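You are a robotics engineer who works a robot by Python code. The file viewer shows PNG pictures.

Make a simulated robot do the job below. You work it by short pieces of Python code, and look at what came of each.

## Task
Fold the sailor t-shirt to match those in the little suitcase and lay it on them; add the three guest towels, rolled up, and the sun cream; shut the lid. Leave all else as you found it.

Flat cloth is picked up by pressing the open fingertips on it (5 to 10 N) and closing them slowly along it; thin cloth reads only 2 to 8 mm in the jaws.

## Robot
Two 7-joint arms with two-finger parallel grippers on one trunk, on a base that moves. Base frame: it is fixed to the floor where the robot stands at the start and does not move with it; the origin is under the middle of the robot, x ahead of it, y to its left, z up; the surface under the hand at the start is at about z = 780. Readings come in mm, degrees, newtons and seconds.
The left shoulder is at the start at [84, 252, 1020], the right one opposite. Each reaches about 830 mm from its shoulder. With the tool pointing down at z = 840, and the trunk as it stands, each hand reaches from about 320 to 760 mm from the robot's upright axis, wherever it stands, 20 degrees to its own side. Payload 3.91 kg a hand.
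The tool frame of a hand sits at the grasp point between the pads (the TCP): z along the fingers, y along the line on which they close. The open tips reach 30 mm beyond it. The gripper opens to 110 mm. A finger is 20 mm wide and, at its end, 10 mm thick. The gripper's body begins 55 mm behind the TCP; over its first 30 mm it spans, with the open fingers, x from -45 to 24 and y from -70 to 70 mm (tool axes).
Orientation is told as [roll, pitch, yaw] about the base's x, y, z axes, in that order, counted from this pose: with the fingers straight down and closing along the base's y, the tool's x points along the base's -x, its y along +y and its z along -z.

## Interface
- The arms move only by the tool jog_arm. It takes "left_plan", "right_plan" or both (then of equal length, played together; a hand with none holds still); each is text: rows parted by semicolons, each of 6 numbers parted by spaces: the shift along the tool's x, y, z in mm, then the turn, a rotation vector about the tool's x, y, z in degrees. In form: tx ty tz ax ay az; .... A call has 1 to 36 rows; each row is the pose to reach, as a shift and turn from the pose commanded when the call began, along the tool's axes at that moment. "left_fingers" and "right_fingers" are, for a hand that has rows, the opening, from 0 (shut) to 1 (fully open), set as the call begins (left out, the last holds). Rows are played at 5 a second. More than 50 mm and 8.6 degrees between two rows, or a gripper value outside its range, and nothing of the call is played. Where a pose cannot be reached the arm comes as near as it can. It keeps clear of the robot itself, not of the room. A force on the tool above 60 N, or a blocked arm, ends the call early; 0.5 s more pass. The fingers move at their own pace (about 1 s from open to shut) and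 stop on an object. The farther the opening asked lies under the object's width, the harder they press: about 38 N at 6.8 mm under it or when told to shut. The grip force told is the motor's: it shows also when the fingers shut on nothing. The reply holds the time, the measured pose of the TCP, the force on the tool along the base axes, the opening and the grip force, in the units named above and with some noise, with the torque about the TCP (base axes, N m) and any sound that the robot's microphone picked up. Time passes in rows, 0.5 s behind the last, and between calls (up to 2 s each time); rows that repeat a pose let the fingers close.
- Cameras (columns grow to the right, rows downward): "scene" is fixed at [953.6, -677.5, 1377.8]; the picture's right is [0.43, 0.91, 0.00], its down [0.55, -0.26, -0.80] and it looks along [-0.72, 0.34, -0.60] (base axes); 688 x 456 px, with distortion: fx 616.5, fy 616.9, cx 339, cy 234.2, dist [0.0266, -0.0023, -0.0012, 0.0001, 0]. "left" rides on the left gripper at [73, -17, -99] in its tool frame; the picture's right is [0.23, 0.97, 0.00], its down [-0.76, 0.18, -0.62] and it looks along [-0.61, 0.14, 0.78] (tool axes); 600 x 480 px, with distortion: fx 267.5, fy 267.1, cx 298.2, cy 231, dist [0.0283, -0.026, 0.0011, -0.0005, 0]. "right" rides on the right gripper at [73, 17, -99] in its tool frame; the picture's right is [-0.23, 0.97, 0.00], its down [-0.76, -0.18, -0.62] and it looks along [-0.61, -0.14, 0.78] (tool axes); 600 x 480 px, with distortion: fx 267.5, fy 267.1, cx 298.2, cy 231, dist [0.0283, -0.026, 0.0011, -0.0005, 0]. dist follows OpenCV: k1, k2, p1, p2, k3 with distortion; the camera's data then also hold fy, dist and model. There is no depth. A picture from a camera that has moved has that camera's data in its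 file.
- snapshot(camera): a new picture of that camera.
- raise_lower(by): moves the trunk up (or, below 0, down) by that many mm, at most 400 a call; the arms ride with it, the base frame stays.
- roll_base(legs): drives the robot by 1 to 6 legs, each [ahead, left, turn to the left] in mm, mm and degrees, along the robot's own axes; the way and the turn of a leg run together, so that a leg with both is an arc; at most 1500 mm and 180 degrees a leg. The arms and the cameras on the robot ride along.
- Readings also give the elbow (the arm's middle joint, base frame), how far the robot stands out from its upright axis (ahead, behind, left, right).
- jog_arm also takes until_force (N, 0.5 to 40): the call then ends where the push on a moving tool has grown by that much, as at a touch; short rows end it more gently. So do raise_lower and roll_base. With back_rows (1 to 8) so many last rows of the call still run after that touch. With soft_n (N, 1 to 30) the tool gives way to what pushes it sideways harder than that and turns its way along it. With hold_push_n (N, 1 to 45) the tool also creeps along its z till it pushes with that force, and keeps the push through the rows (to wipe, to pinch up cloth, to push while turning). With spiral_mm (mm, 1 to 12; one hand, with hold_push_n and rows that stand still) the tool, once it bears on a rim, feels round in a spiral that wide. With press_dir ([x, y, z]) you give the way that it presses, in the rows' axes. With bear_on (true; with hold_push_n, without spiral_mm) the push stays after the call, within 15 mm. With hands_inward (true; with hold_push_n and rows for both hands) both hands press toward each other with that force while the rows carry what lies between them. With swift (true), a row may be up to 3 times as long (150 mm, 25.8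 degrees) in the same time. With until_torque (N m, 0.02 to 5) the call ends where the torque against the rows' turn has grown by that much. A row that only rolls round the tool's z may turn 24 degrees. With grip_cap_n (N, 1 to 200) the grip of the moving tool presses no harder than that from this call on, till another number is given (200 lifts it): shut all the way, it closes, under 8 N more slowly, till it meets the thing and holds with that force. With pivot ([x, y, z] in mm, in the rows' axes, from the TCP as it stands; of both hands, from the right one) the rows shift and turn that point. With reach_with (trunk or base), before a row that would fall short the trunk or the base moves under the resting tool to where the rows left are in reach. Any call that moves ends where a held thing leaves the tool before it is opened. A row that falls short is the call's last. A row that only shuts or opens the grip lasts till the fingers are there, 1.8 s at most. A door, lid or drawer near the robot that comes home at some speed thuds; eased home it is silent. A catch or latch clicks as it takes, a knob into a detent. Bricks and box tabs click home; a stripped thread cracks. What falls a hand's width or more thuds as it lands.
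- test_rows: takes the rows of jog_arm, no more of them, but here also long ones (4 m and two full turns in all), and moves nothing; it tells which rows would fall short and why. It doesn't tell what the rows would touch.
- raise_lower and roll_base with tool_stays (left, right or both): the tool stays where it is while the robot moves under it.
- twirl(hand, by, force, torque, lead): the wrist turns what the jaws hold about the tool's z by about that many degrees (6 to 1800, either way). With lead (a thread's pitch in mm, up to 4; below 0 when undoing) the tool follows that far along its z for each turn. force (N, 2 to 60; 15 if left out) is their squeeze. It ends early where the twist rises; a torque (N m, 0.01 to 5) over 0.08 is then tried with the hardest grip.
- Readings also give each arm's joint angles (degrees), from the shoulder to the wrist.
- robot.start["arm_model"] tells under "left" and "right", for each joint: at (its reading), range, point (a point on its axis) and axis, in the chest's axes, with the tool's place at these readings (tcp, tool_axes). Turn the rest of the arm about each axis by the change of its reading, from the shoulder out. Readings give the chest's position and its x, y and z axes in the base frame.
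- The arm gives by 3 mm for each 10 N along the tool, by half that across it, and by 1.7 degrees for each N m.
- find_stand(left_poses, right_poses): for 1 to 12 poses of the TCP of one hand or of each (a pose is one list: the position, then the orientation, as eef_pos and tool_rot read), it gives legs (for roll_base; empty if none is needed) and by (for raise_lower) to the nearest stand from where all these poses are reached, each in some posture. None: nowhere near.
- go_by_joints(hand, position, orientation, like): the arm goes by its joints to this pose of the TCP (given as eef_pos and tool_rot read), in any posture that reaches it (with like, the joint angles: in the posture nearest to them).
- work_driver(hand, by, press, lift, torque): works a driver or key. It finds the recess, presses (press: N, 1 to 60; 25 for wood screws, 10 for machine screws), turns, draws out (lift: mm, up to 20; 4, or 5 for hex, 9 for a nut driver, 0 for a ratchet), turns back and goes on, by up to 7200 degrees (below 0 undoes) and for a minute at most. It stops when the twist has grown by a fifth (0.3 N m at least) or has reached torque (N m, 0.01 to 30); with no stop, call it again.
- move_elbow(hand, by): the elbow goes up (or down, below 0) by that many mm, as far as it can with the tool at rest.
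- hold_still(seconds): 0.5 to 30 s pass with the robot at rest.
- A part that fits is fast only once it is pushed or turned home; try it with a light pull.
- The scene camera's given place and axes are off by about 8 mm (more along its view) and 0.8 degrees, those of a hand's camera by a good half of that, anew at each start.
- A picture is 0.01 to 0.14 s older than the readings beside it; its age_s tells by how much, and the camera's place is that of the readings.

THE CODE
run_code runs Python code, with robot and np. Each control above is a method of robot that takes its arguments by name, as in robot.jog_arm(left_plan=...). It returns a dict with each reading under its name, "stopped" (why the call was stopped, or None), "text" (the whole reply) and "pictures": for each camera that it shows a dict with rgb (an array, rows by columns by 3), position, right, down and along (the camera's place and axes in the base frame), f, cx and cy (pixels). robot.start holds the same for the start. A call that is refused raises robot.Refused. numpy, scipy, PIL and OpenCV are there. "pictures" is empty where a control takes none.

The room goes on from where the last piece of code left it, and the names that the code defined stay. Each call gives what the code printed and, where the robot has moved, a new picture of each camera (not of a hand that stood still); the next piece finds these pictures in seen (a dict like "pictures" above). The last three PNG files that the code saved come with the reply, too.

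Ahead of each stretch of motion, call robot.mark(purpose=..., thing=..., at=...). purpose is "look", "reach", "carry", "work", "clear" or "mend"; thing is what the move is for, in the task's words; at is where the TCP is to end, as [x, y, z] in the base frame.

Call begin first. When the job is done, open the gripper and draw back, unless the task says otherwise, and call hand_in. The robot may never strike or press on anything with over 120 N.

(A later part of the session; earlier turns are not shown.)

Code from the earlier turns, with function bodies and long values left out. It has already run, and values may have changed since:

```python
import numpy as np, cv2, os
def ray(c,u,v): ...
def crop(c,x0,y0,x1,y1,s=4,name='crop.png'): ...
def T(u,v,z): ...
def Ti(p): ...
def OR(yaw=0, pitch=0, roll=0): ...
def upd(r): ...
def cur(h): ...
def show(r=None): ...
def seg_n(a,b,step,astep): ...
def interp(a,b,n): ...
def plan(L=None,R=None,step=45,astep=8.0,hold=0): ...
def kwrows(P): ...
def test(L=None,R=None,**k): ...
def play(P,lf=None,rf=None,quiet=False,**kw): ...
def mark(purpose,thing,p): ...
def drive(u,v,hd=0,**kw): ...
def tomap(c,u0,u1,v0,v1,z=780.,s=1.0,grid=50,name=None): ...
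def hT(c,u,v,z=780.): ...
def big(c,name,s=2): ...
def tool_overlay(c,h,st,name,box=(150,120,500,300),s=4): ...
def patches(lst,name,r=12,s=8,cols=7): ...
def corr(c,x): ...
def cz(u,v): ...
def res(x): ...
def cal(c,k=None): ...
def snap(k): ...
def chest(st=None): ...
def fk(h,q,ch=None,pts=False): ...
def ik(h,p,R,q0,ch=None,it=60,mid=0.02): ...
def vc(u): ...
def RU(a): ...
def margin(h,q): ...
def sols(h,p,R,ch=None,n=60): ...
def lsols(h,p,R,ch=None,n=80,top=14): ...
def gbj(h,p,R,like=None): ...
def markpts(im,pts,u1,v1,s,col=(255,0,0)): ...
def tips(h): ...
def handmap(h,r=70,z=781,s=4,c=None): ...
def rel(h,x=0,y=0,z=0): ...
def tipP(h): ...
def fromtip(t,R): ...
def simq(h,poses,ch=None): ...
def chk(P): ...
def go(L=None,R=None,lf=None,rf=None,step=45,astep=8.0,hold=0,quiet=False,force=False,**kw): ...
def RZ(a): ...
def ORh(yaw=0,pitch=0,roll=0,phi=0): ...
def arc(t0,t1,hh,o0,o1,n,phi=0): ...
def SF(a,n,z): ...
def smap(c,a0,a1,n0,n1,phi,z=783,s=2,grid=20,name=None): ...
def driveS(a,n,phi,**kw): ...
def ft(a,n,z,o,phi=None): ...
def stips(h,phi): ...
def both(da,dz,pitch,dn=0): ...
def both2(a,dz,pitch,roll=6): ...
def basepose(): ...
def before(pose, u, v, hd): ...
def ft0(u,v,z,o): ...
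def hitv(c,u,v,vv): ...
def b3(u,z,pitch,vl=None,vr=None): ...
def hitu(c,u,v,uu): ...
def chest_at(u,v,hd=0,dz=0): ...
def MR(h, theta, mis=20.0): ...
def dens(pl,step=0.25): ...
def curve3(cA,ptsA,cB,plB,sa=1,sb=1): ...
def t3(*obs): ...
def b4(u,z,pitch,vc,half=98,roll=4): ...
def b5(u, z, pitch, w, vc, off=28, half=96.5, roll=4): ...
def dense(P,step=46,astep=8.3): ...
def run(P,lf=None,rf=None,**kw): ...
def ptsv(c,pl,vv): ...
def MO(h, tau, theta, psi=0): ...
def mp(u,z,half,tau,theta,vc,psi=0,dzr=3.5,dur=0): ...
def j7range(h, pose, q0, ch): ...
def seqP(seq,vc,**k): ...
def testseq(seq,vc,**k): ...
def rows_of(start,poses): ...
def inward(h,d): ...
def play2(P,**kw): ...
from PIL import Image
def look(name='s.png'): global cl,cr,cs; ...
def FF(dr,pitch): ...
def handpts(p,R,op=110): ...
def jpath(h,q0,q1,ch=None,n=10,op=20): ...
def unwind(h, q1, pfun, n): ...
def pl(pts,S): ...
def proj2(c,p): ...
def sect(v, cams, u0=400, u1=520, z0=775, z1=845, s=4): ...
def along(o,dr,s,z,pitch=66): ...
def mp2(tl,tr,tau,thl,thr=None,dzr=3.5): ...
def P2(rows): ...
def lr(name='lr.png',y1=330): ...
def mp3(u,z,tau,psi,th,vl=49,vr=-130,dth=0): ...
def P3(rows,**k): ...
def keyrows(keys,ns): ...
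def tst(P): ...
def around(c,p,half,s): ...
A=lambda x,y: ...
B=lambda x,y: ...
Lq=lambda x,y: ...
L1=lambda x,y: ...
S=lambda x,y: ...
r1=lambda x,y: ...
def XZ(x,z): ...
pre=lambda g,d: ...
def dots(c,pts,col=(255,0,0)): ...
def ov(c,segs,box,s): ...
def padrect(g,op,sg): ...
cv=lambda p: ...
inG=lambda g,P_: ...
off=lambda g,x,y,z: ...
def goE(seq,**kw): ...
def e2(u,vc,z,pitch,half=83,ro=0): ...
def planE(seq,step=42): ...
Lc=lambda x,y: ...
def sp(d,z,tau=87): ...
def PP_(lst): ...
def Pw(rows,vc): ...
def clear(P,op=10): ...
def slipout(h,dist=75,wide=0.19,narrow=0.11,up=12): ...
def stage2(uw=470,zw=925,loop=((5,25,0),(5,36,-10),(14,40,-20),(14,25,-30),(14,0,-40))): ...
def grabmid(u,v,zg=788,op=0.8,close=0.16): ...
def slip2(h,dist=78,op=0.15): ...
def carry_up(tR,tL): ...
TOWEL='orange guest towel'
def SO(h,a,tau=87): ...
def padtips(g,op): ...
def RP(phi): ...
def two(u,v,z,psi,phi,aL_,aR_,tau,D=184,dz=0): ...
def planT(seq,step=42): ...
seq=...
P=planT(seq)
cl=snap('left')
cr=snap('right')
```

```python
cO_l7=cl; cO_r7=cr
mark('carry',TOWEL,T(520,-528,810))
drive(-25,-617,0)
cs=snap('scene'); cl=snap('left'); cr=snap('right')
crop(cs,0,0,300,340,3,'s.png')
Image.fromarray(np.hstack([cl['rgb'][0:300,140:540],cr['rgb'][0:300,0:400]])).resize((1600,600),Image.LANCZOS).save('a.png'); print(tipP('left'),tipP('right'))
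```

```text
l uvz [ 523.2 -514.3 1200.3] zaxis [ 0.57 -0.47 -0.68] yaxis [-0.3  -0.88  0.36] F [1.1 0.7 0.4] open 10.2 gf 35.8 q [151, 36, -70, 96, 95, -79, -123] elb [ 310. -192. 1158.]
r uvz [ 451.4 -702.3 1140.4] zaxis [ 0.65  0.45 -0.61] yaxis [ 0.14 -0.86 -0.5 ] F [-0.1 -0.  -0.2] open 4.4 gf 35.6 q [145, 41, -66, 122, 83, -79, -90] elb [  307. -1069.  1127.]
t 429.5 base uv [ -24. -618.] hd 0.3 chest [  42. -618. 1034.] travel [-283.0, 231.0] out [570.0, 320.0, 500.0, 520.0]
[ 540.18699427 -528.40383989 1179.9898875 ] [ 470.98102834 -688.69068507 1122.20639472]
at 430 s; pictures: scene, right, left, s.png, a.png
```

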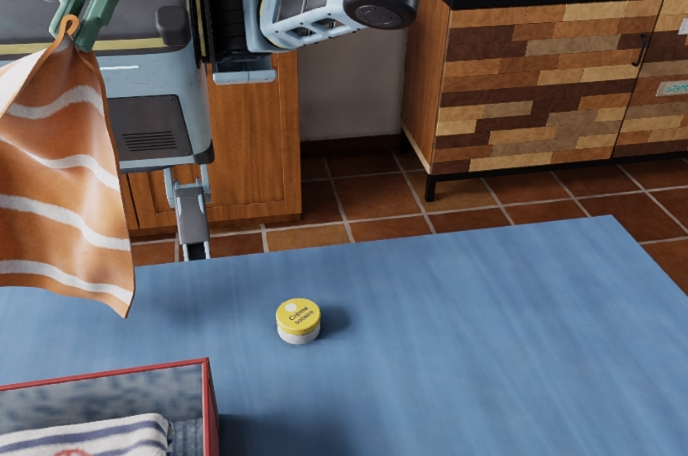

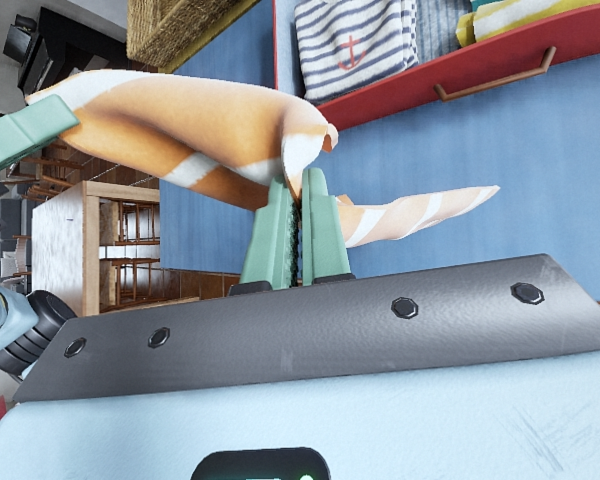

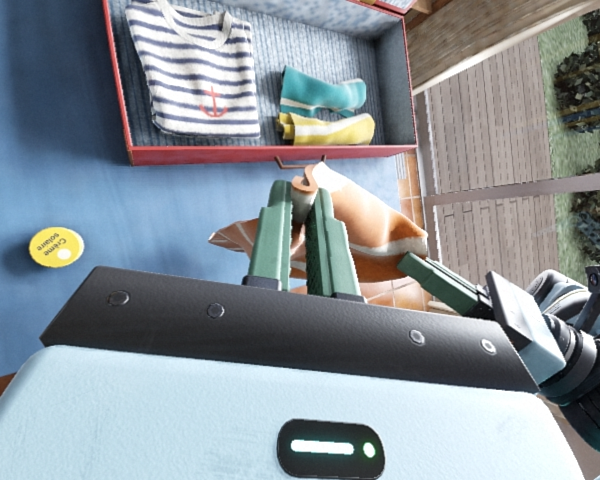

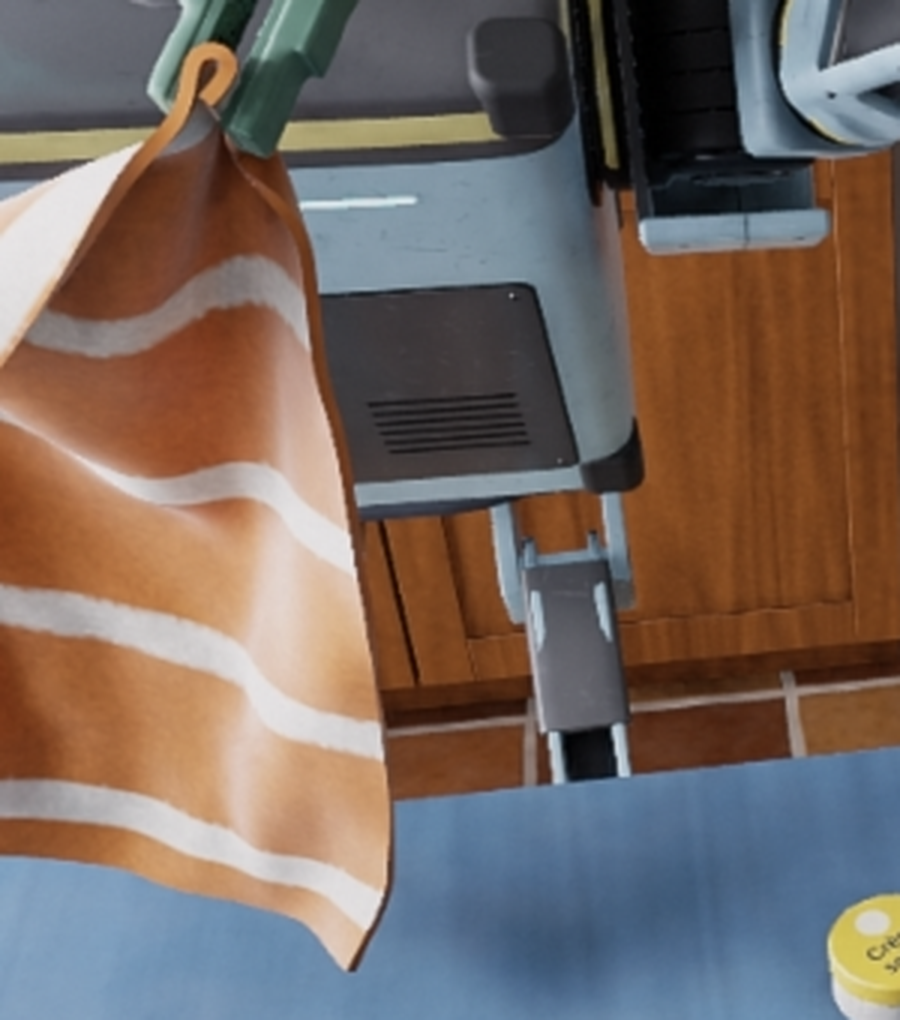

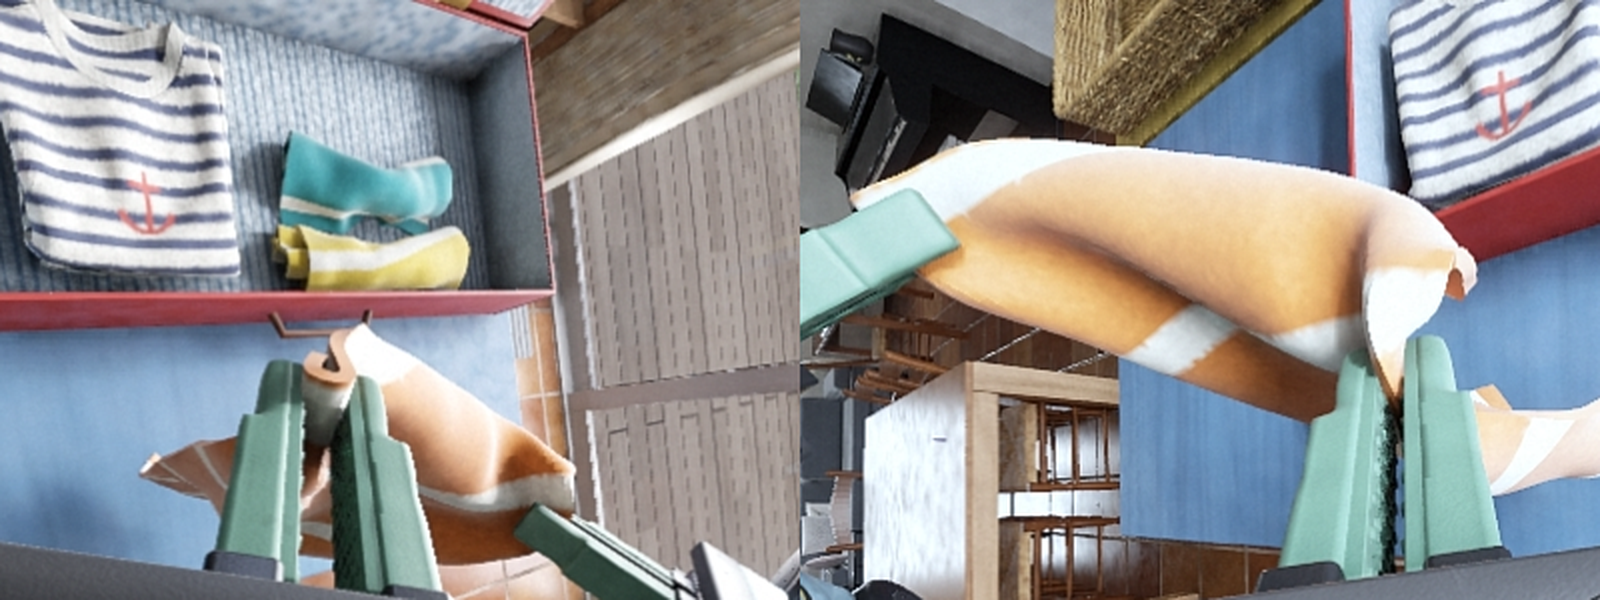

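```python
cO_l8=cl; cO_r8=cr; cO_s8=cs
crop(cr,260,90,520,270,4.5,'a.png')
print('LB',t3((cs,126,318),(cl,209,241)))
for back in [(440,-525,1178,0,22,0,-14,46),(420,-525,1178,0,18,0,-14,42),(400,-525,1178,0,15,0,-14,36)]:
    seq=[back,(back[0]+25,-522,1120,0,18,0,-14,50),(520,-518,1020,0,20,0,-14,64),(580,-515,945,0,22,0,-14,74)]
    P=planT(seq); print(back,len(P['left']),tst(P)[:230])
```

```text
LB (array([ 503.7, -555.3,  808.6]), 4.0)
(440, -525, 1178, 0, 22, 0, -14, 46) 12 right hand would fall short: row 3, 4 (row 3: the arm would meet the robot's body; short by 22.0 mm and 4.0 degrees; another posture of the arm reaches the last pose; with reach_with the robot looks for a place from which the rows
(420, -525, 1178, 0, 18, 0, -14, 42) 12 right hand would fall short: row 3, 4, 5 (row 3: the arm would meet the robot's body; short by 34.0 mm and 7.0 degrees; another posture of the arm reaches the last pose; with reach_with the robot looks for a place from which the r
(400, -525, 1178, 0, 15, 0, -14, 36) 14 right hand would fall short: row 3, 4, 5, 6, 7 (row 3: the arm would meet the robot's body; short by 10.0 mm and 2.0 degrees; another posture of the arm reaches the last pose; with reach_with the robot looks for a place from which
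at 431 s; pictures: scene, a.png
```

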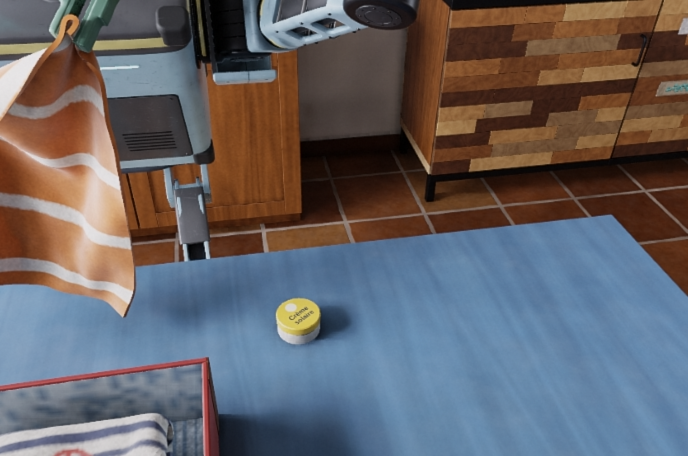

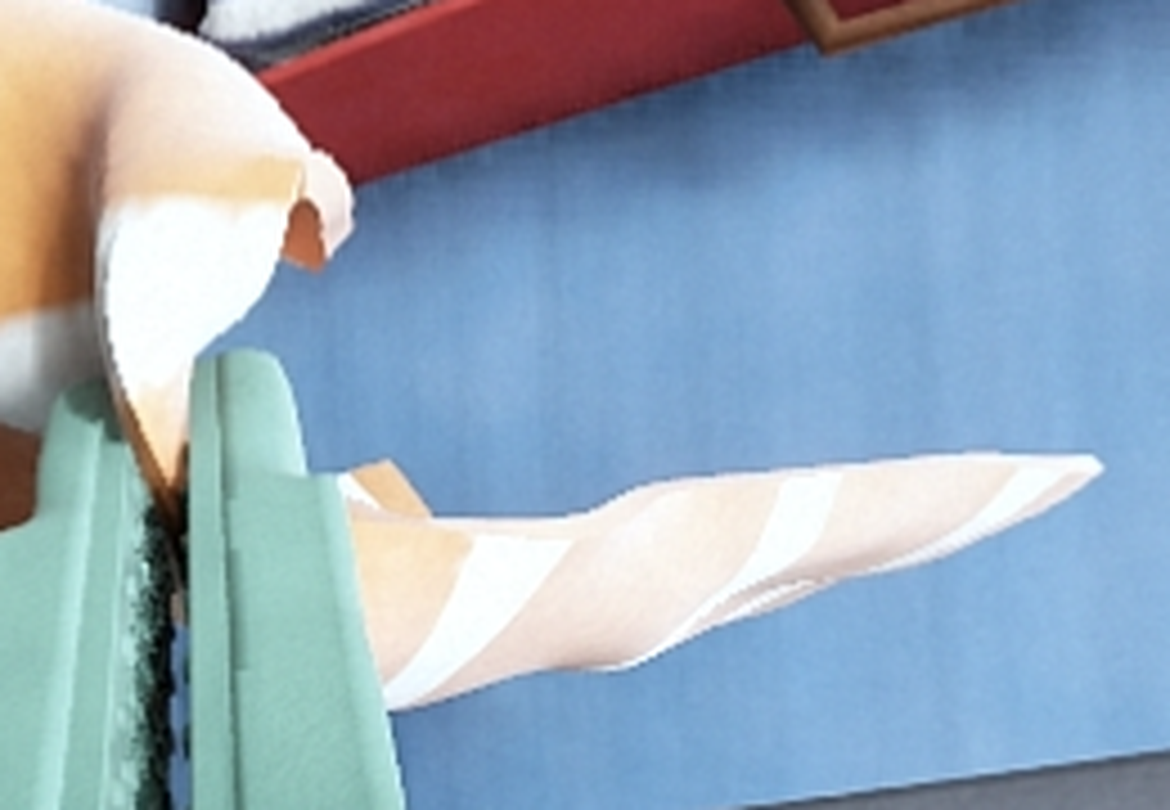

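```python
def two2(u,v,z,po,phi,aL_,aR_,tau,D=184,psi=0):
    az=np.radians(-119.4+psi); d=Ti(RP(po)@T(D*np.cos(az),D*np.sin(az),0))
    return fromtip((u,v,z),RP(phi)@SO('left',aL_,tau)),fromtip((u+d[0],v+d[1],z+d[2]+3.5),RP(phi)@SO('right',aR_,tau))
def planT2(seq,step=42):
    L_,R_=zip(*[two2(*s) for s in seq]); return plan(list(L_),list(R_),step)
for back in [(420,-520,1176,75,22,0,-14,46),(400,-520,1176,80,20,0,-14,38),(385,-520,1176,85,18,0,-14,32)]:
    seq=[back,(back[0]+25,-518,1115,68,20,0,-14,46),(510,-515,1025,40,22,0,-14,62),(580,-512,945,18,24,0,-14,74)]
    P=planT2(seq); print(back,len(P['left']),tst(P)[:330])
```

```text
(420, -520, 1176, 75, 22, 0, -14, 46) 12 every row is in reach
(400, -520, 1176, 80, 20, 0, -14, 38) 12 every row is in reach
(385, -520, 1176, 85, 18, 0, -14, 32) 14 every row is in reach
at 431 s; pictures: scene
```

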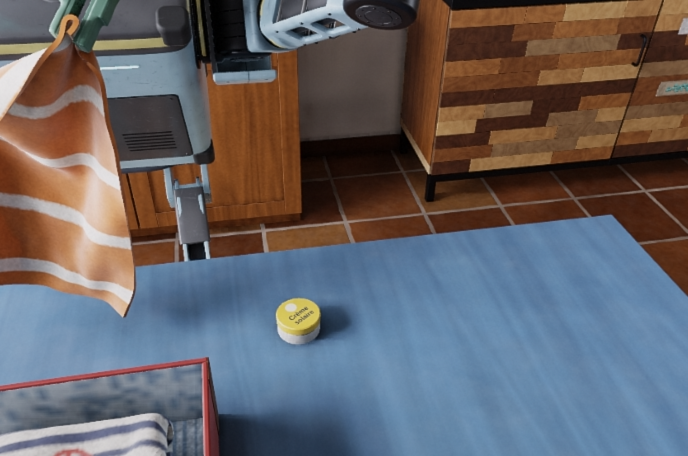

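```python
seq=[(400,-520,1180,80,20,0,-14,38),(432,-518,1140,70,20,0,-14,44),(515,-515,1030,40,23,0,-14,62),(585,-512,948,18,26,0,-14,74)]
P=planT2(seq); print(tst(P)[:200])
mark('carry',TOWEL,P['left'][-1][0])
r=play2(P,lf=0,rf=0)
cs=snap('scene'); cl=snap('left'); cr=snap('right')
crop(cs,0,160,240,400,4,'s.png')
Image.fromarray(np.hstack([cl['rgb'][0:300,140:540],cr['rgb'][0:300,0:400]])).resize((1600,600),Image.LANCZOS).save('a.png'); print(tipP('left'),tipP('right'))
```

```text
every row is in reach
  | left joints allow a turn about the tool's z of: [50.0, -290.0]
  | right joints allow a turn about the tool's z of: [270.0, -90.0]
l uvz [ 572.1 -503.9  973.5] zaxis [ 0.42 -0.27 -0.86] yaxis [-0.12 -0.96  0.24] F [0.4 0.4 0.2] open 10.2 gf 34.8 q [134, 37, -83, 100, 84, -76, -118] elb [ 339. -192. 1073.]
r uvz [ 484.7 -681.2  948.7] zaxis [ 0.48  0.27 -0.83] yaxis [-0.09 -0.93 -0.35] F [-0.4 -0.3 -0.1] open 4.4 gf 35.9 q [130, 34, -81, 120, 72, -80, -82] elb [  348. -1034.  1058.]
t 434.6 base uv [ -24. -618.] hd 0.3 chest [  42. -619. 1035.] travel [-283.0, 231.0] out [640.0, 320.0, 490.0, 480.0]
[ 584.79845417 -512.02270081  947.55492589] [ 499.23032523 -673.12521069  923.73362875]
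at 435 s; pictures: scene, right, left, s.png, a.png
```

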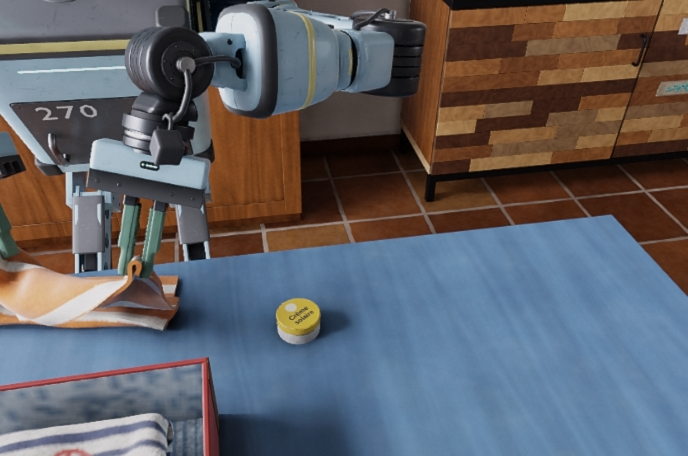

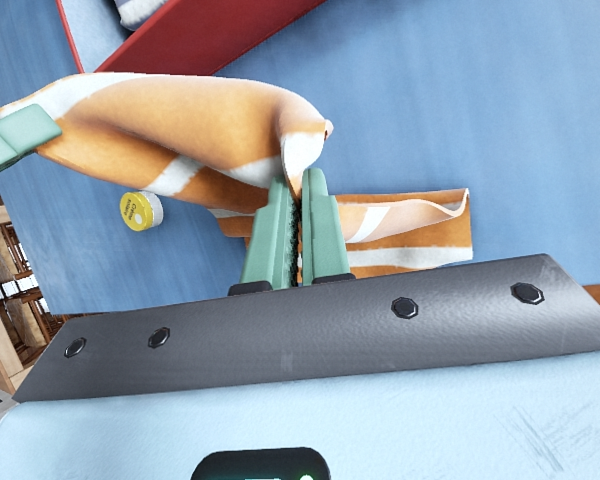

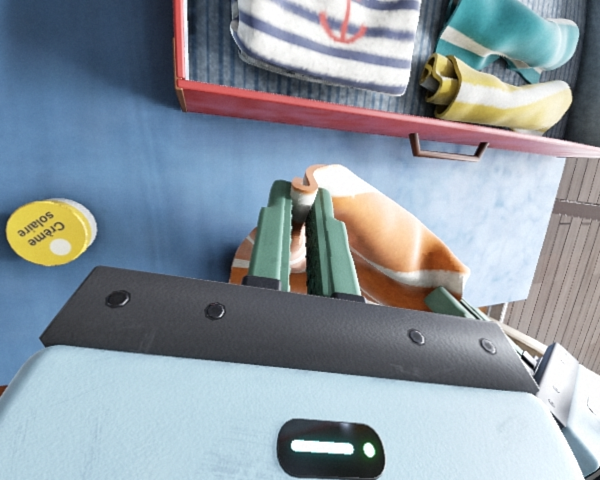

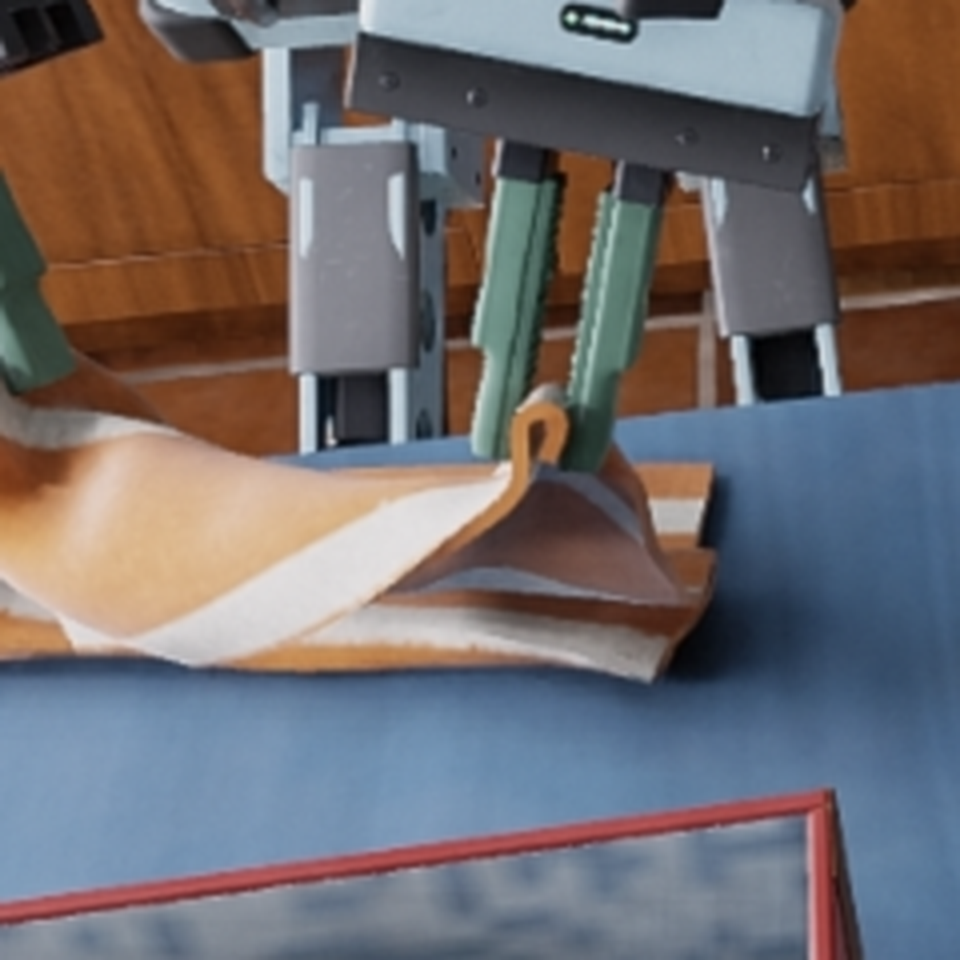

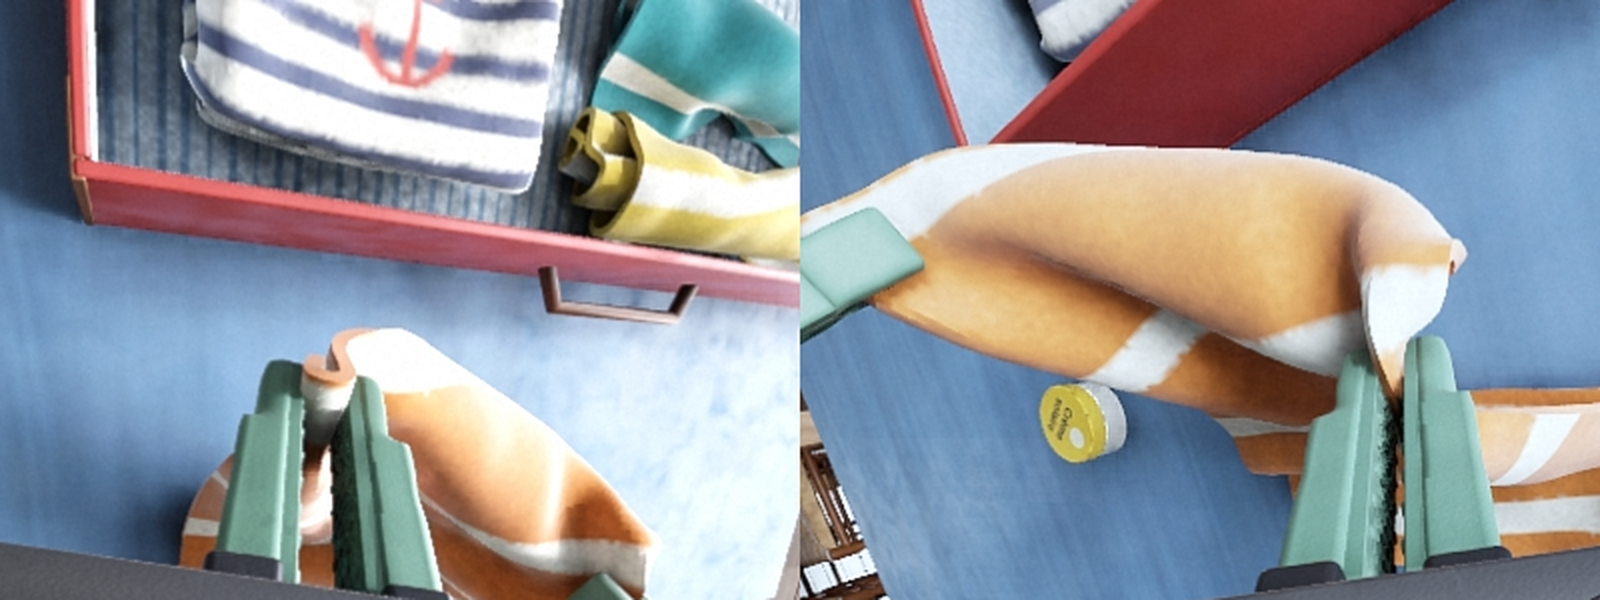

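```python
cO_l9=cl; cO_r9=cr; cO_s9=cs
crop(cs,0,245,110,345,10,'s.png')
tl=T(*tipP('left')); tr=T(*tipP('right')); cp=np.array(cs['position']); print(Ti(cp).round())
for px in [(100,308),(50,326),(18,321),(0,305)]:
    d=ray(cs,*px); out=[]
    for z in (910,880,850,820,790):
        s=(z-cp[2])/d[2]; p=cp+d*s; out.append((Ti(p).round().astype(int).tolist(),int(np.linalg.norm(p-tl)),int(np.linalg.norm(p-tr))))
    print(px,out)
tomap(cr,340,640,-820,-480,z=784.,s=3,grid=20,name='m.png')
```

```text
[1106. -393. 1384.]
(100, 308) [([589, -560, 910], 60, 145), ([557, -570, 880], 93, 125), ([524, -581, 850], 133, 120), ([491, -591, 820], 176, 132), ([459, -602, 790], 220, 156)]
(50, 326) [([608, -607, 910], 104, 128), ([577, -621, 880], 128, 103), ([545, -634, 850], 161, 95), ([514, -648, 820], 199, 107), ([482, -661, 790], 239, 135)]
(18, 321) [([595, -641, 910], 134, 102), ([563, -657, 880], 161, 79), ([531, -672, 850], 195, 80), ([498, -688, 820], 233, 104), ([466, -704, 790], 275, 141)]
(0, 305) [([567, -665, 910], 158, 69), ([533, -682, 880], 190, 55), ([499, -700, 850], 228, 78), ([465, -717, 820], 269, 117), ([431, -734, 790], 312, 162)]
at 435 s; pictures: s.png, m.png
```

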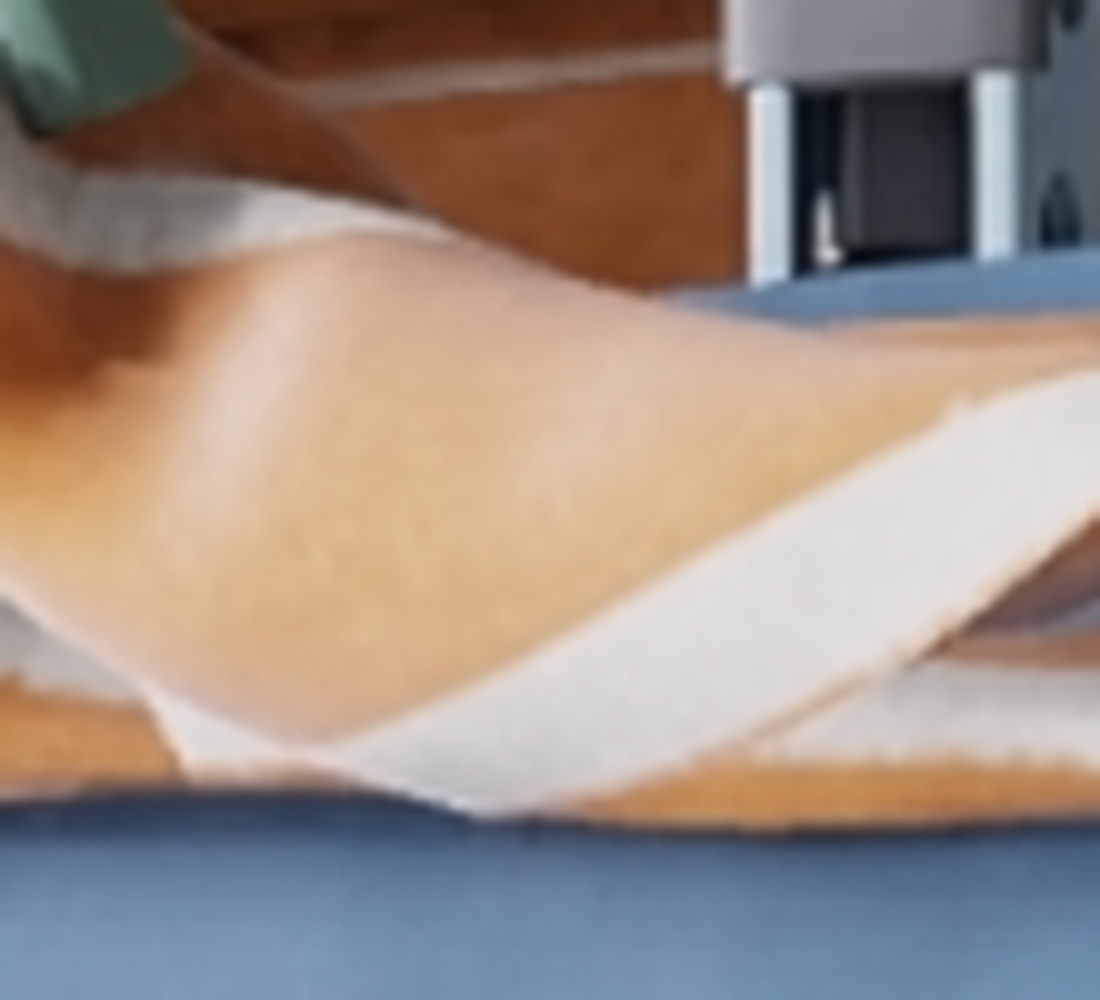

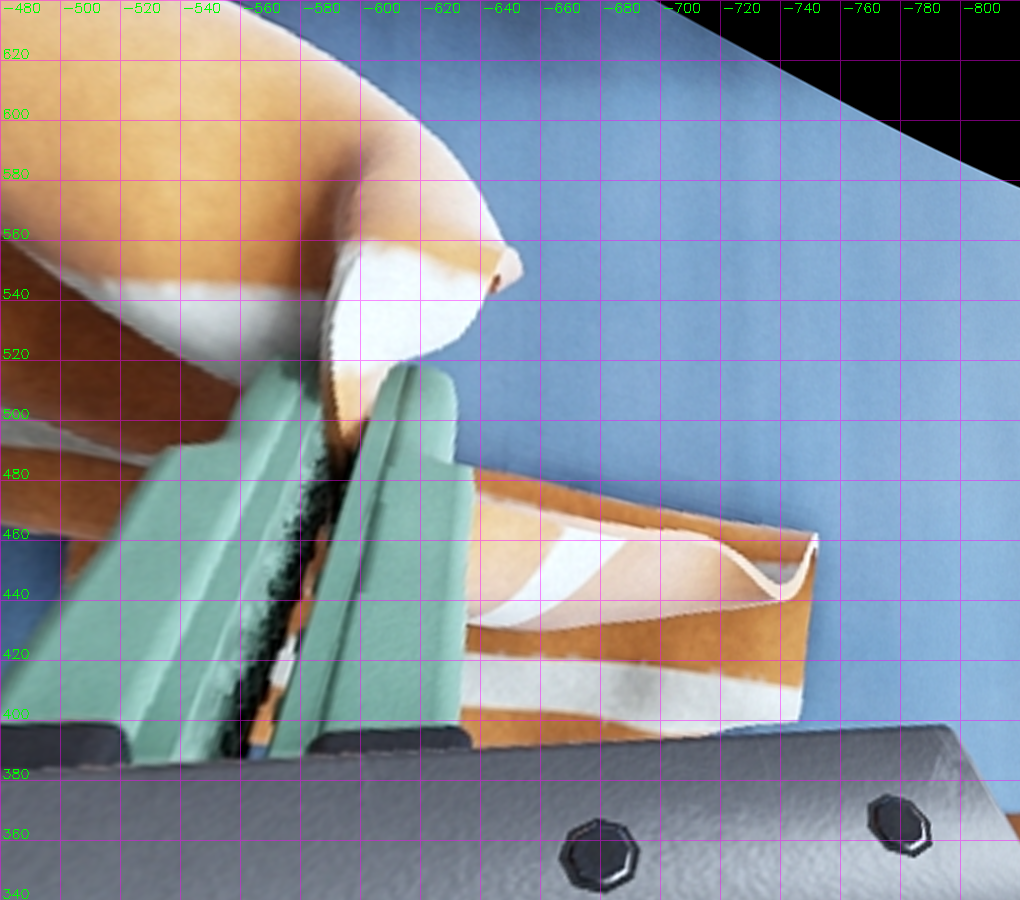

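```python
def hp(tl,tr,phi,tau,aR_=-14,aL_=0): return fromtip(tl,RP(phi)@SO('left',aL_,tau)),fromtip(tr,RP(phi)@SO('right',aR_,tau))
seq=[hp((610,-508,915),(535,-672,890),30,75),hp((616,-506,885),(546,-672,858),32,76),hp((600,-496,862),(522,-660,842),30,77)]
P=plan(*map(list,zip(*seq)),step=16); print(len(P['left']),tst(P)); clear(P)
mark('work',TOWEL,P['right'][-1][0])
r=play2(P,lf=0,rf=0)
cs=snap('scene'); cl=snap('left'); cr=snap('right')
crop(cs,0,260,200,400,5,'s.png')
Image.fromarray(np.hstack([cl['rgb'][0:300,190:590],cr['rgb'][0:300,0:400]])).resize((1600,600),Image.LANCZOS).save('a.png'); print(tipP('left'),tipP('right'))
```

```text
9 every row is in reach
left low [931, 923, 915, 907, 897, 887, 877, 865, 854] over case ['-', '-', '-', 1067, 1058, 1048, 887, '-', '-']
right low [906, 897, 889, 880, 869, 859, 848, 840, 832] over case ['-', '-', '-', '-', '-', '-', '-', '-', '-']
  | left joints allow a turn about the tool's z of: [60.0, -330.0]
  | right joints allow a turn about the tool's z of: [300.0, -120.0]
l uvz [ 585.2 -489.5  886.9] zaxis [ 0.49 -0.23 -0.84] yaxis [-0.11 -0.97  0.2 ] F [0.9 0.6 0.4] open 10.2 gf 35.1 q [126, 39, -89, 104, 70, -68, -114] elb [ 336. -180. 1034.]
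r uvz [ 505.6 -665.8  866.2] zaxis [ 0.53  0.22 -0.82] yaxis [-0.09 -0.95 -0.31] F [ 0.  -0.4 -0.3] open 4.4 gf 35.5 q [122, 30, -88, 118, 56, -77, -79] elb [  361. -1012.  1015.]
t 438.2 base uv [ -24. -618.] hd 0.3 chest [  42. -619. 1036.] travel [-283.0, 231.0] out [640.0, 320.0, 500.0, 450.0]
[ 599.84138522 -496.32310697  861.63120487] [ 521.59254749 -659.36165844  841.67904969]
at 438 s; pictures: scene, right, left, s.png, a.png
```

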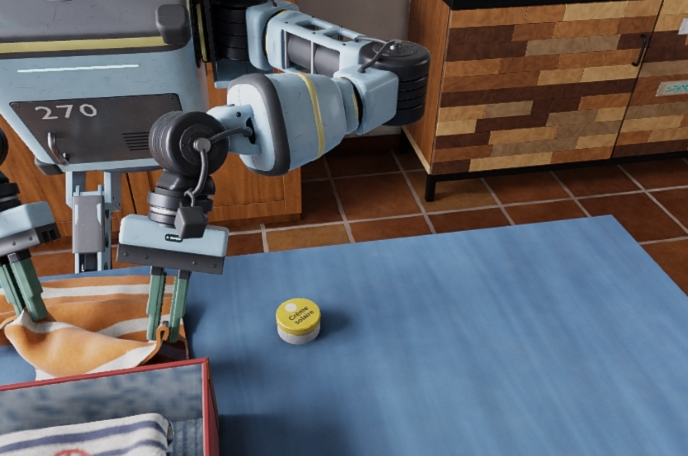

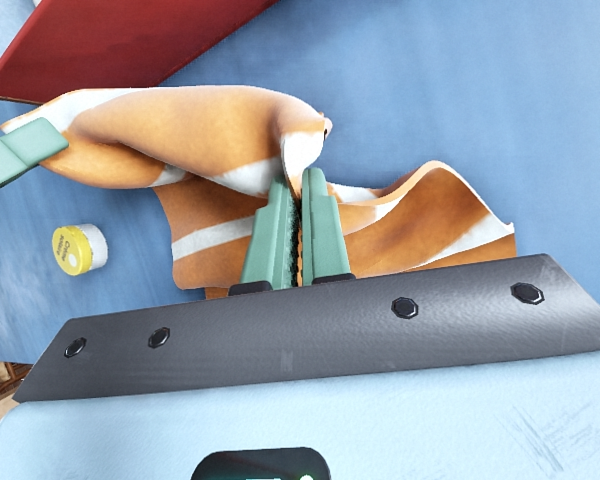

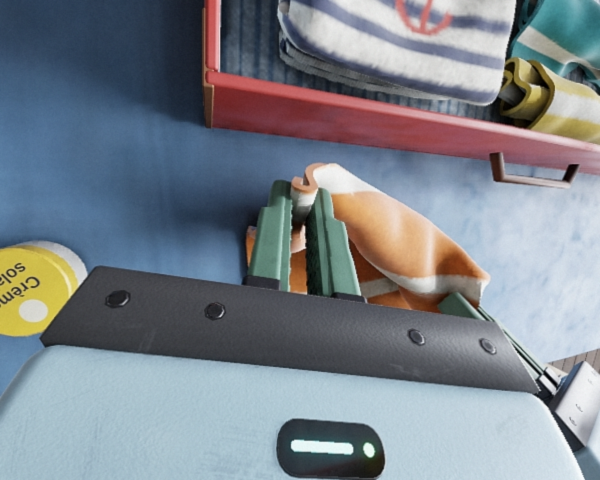

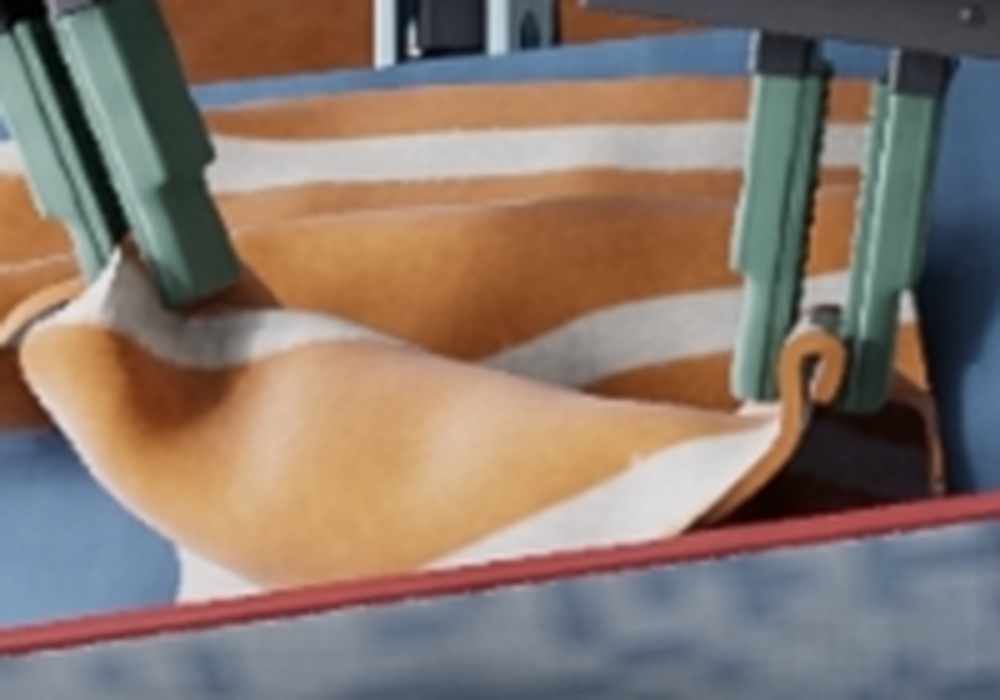

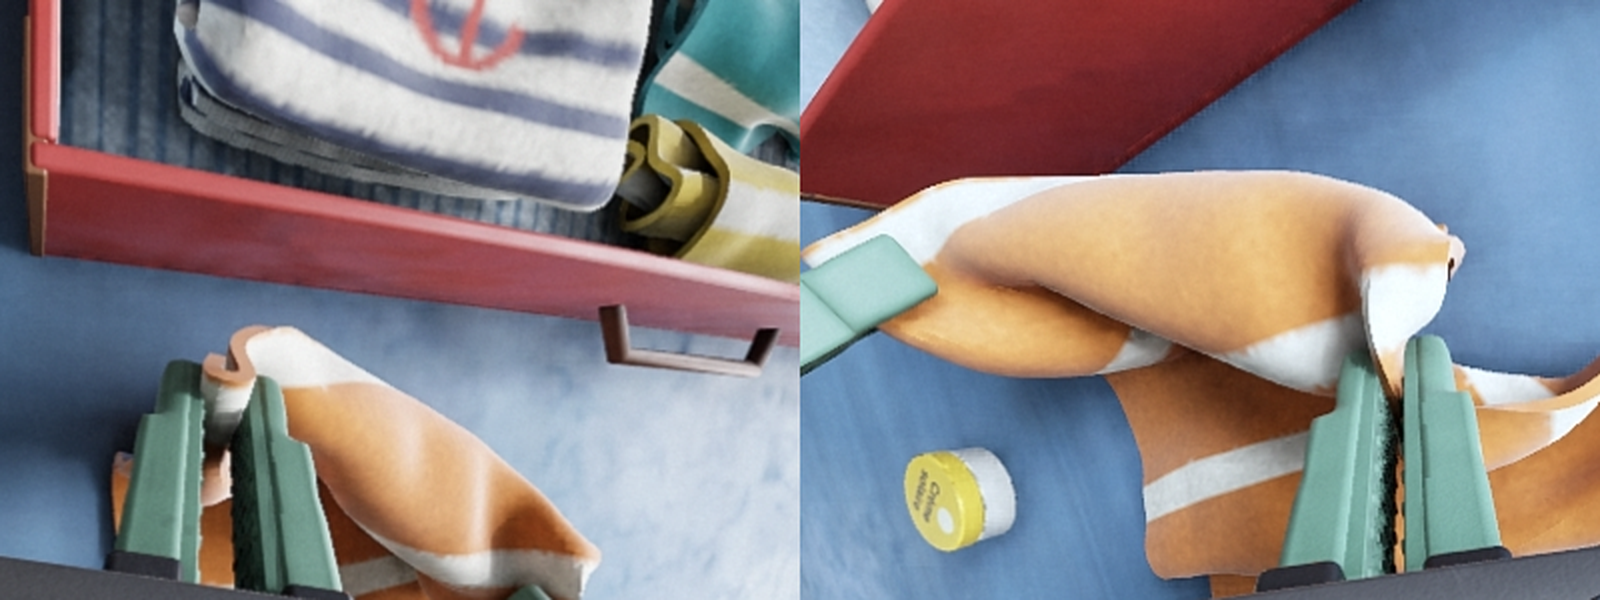

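```python
seq=[hp((568,-482,838),(484,-642,828),26,79),hp((528,-466,812),(440,-624,812),18,82)]
P=plan(*map(list,zip(*seq)),step=16); print(len(P['left']),tst(P)); clear(P)
mark('work',TOWEL,P['right'][-1][0])
r=play2(P,lf=0,rf=0)
cs=snap('scene'); cl=snap('left'); cr=snap('right')
crop(cs,0,260,240,400,5,'s.png')
Image.fromarray(np.hstack([cl['rgb'][0:300,190:590],cr['rgb'][0:300,0:400]])).resize((1600,600),Image.LANCZOS).save('a.png'); print(tipP('left'),tipP('right'))
```

```text
6 every row is in reach
left low [846, 839, 831, 823, 815, 807] over case ['-', '-', '-', '-', '-', '-']
right low [828, 824, 820, 815, 810, 806] over case ['-', '-', '-', '-', '-', '-']
  | left joints allow a turn about the tool's z of: [60.0, -290.0]
  | right joints allow a turn about the tool's z of: [260.0, -110.0]
l uvz [ 519.2 -461.6  840.6] zaxis [ 0.3  -0.13 -0.94] yaxis [-0.04 -0.99  0.13] F [0.3 0.2 0.5] open 9.9 gf 35.1 q [124, 43, -91, 112, 76, -76, -111] elb [ 322. -161. 1024.]
r uvz [ 430.6 -628.2  840.6] zaxis [ 0.34  0.13 -0.93] yaxis [-0.19 -0.96 -0.2 ] F [-0.1  0.1 -0.3] open 4.4 gf 35.3 q [122, 21, -89, 119, 68, -87, -68] elb [ 380. -961. 1011.]
t 440.1 base uv [ -24. -618.] hd 0.3 chest [  42. -619. 1035.] travel [-283.0, 231.0] out [600.0, 320.0, 520.0, 400.0]
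[ 528.30186169 -465.62643999  812.29367304] [ 440.66566231 -624.31153506  812.61465559]
at 440 s; pictures: scene, right, left, s.png, a.png
```

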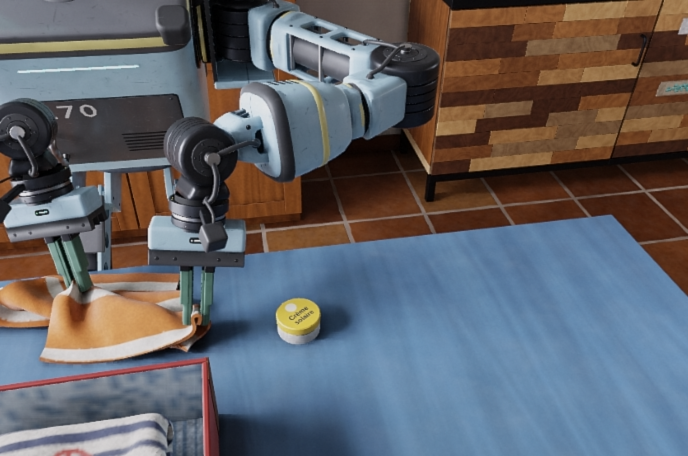

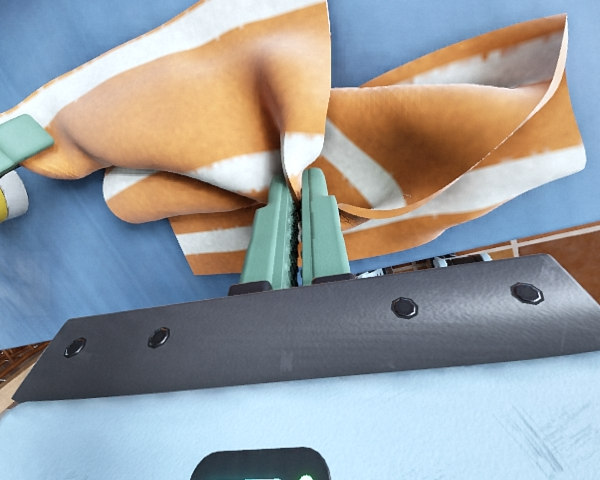

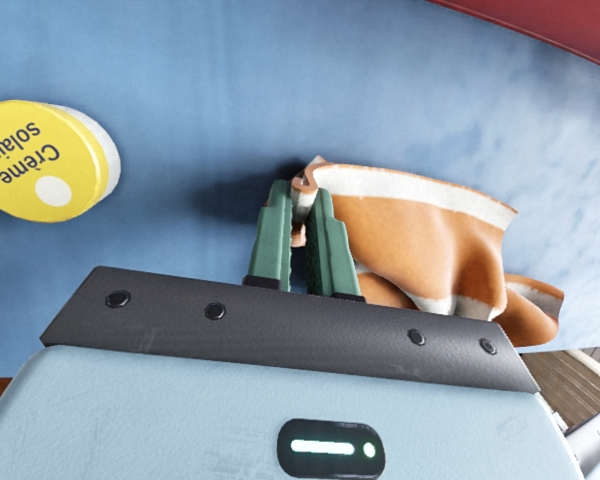

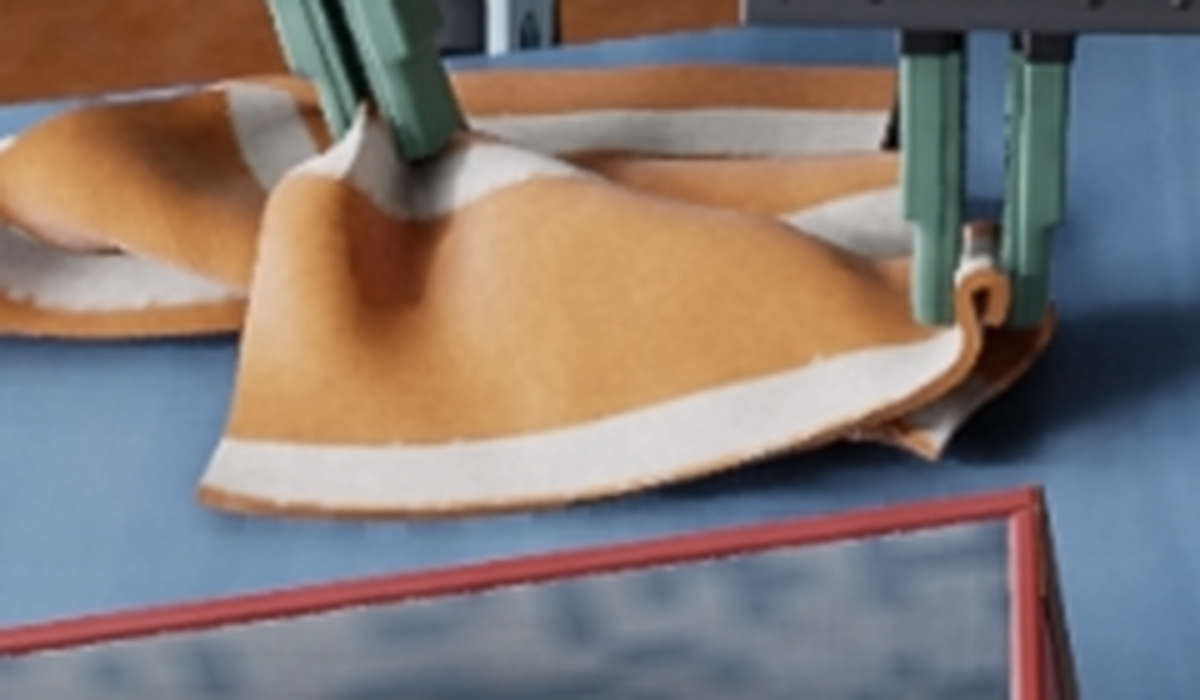

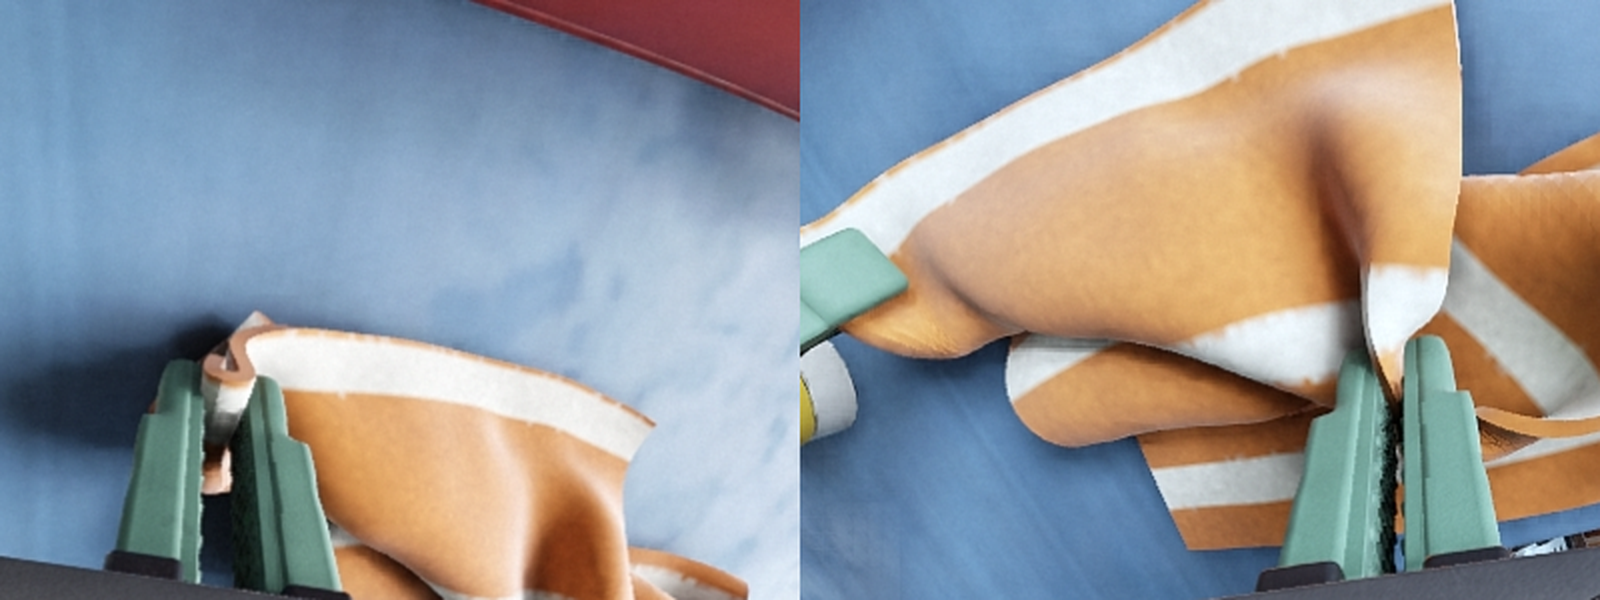

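```python
cO_l10=cl; cO_r10=cr; cO_s10=cs
print('corner',t3((cs,40,358.3),(cl,518,211)),hT(cs,40,358.3,785),hT(cl,518,211,785))
print('edge',[hT(cl,*p,786) for p in [(480,192),(430,176),(380,168)]])
p,R=cur('right'); t0=tipP('right')
Rn=SO('right',3)
W=[(p,R),(p+T(0,-1,2),R),fromtip((444,-630,840),RP(14)@SO('right',-11,83)),fromtip((490,-642,858),RP(6)@SO('right',-3,86)),fromtip((536,-648,838),Rn)]
P=dense({'right':W},step=28); print(len(P['right']),tst(P))
mark('reach',TOWEL,fromtip((538,-648,786),Rn)[0])
r=play2(P,rf=0.53,grip_cap_n=200)
cs=snap('scene'); cl=snap('left'); cr=snap('right')
crop(cs,0,260,240,400,5,'s.png')
a=tomap(cr,440,620,-740,-540,785,4,20); b=tomap(cl,440,620,-740,-540,782,4,20)
Image.fromarray(np.hstack([a,b])).save('m.png')
```

```text
corner (array([ 530.8, -665.5,  781.3]), 1.3) [ 532.7 -665.   785. ] [ 532.3 -658.7  785. ]
edge [array([ 542.8, -613.8,  786. ]), array([ 548.6, -566.8,  786. ]), array([ 548.6, -527.1,  786. ])]
7 every row is in reach
  | right joints allow a turn about the tool's z of: [290.0, -50.0]
l uvz [ 519.2 -462.1  841.3] zaxis [ 0.3  -0.14 -0.94] yaxis [-0.04 -0.99  0.13] F [0.4 0.2 0.4] open 9.9 gf 35.1 q [124, 43, -91, 112, 76, -76, -111] elb [ 322. -161. 1024.]
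r uvz [ 536.3 -649.8  867.2] zaxis [-0.    0.05 -1.  ] yaxis [ 0.06 -1.   -0.05] F [-0.2 -0.4 -0.1] open 58.5 gf 0.0 q [124, 15, -84, 82, 90, -94, -117] elb [ 387. -929. 1024.]
t 442.5 base uv [ -24. -618.] hd 0.3 chest [  42. -619. 1035.] travel [-283.0, 231.0] out [660.0, 320.0, 520.0, 370.0]
at 443 s; pictures: scene, right, s.png, m.png
```

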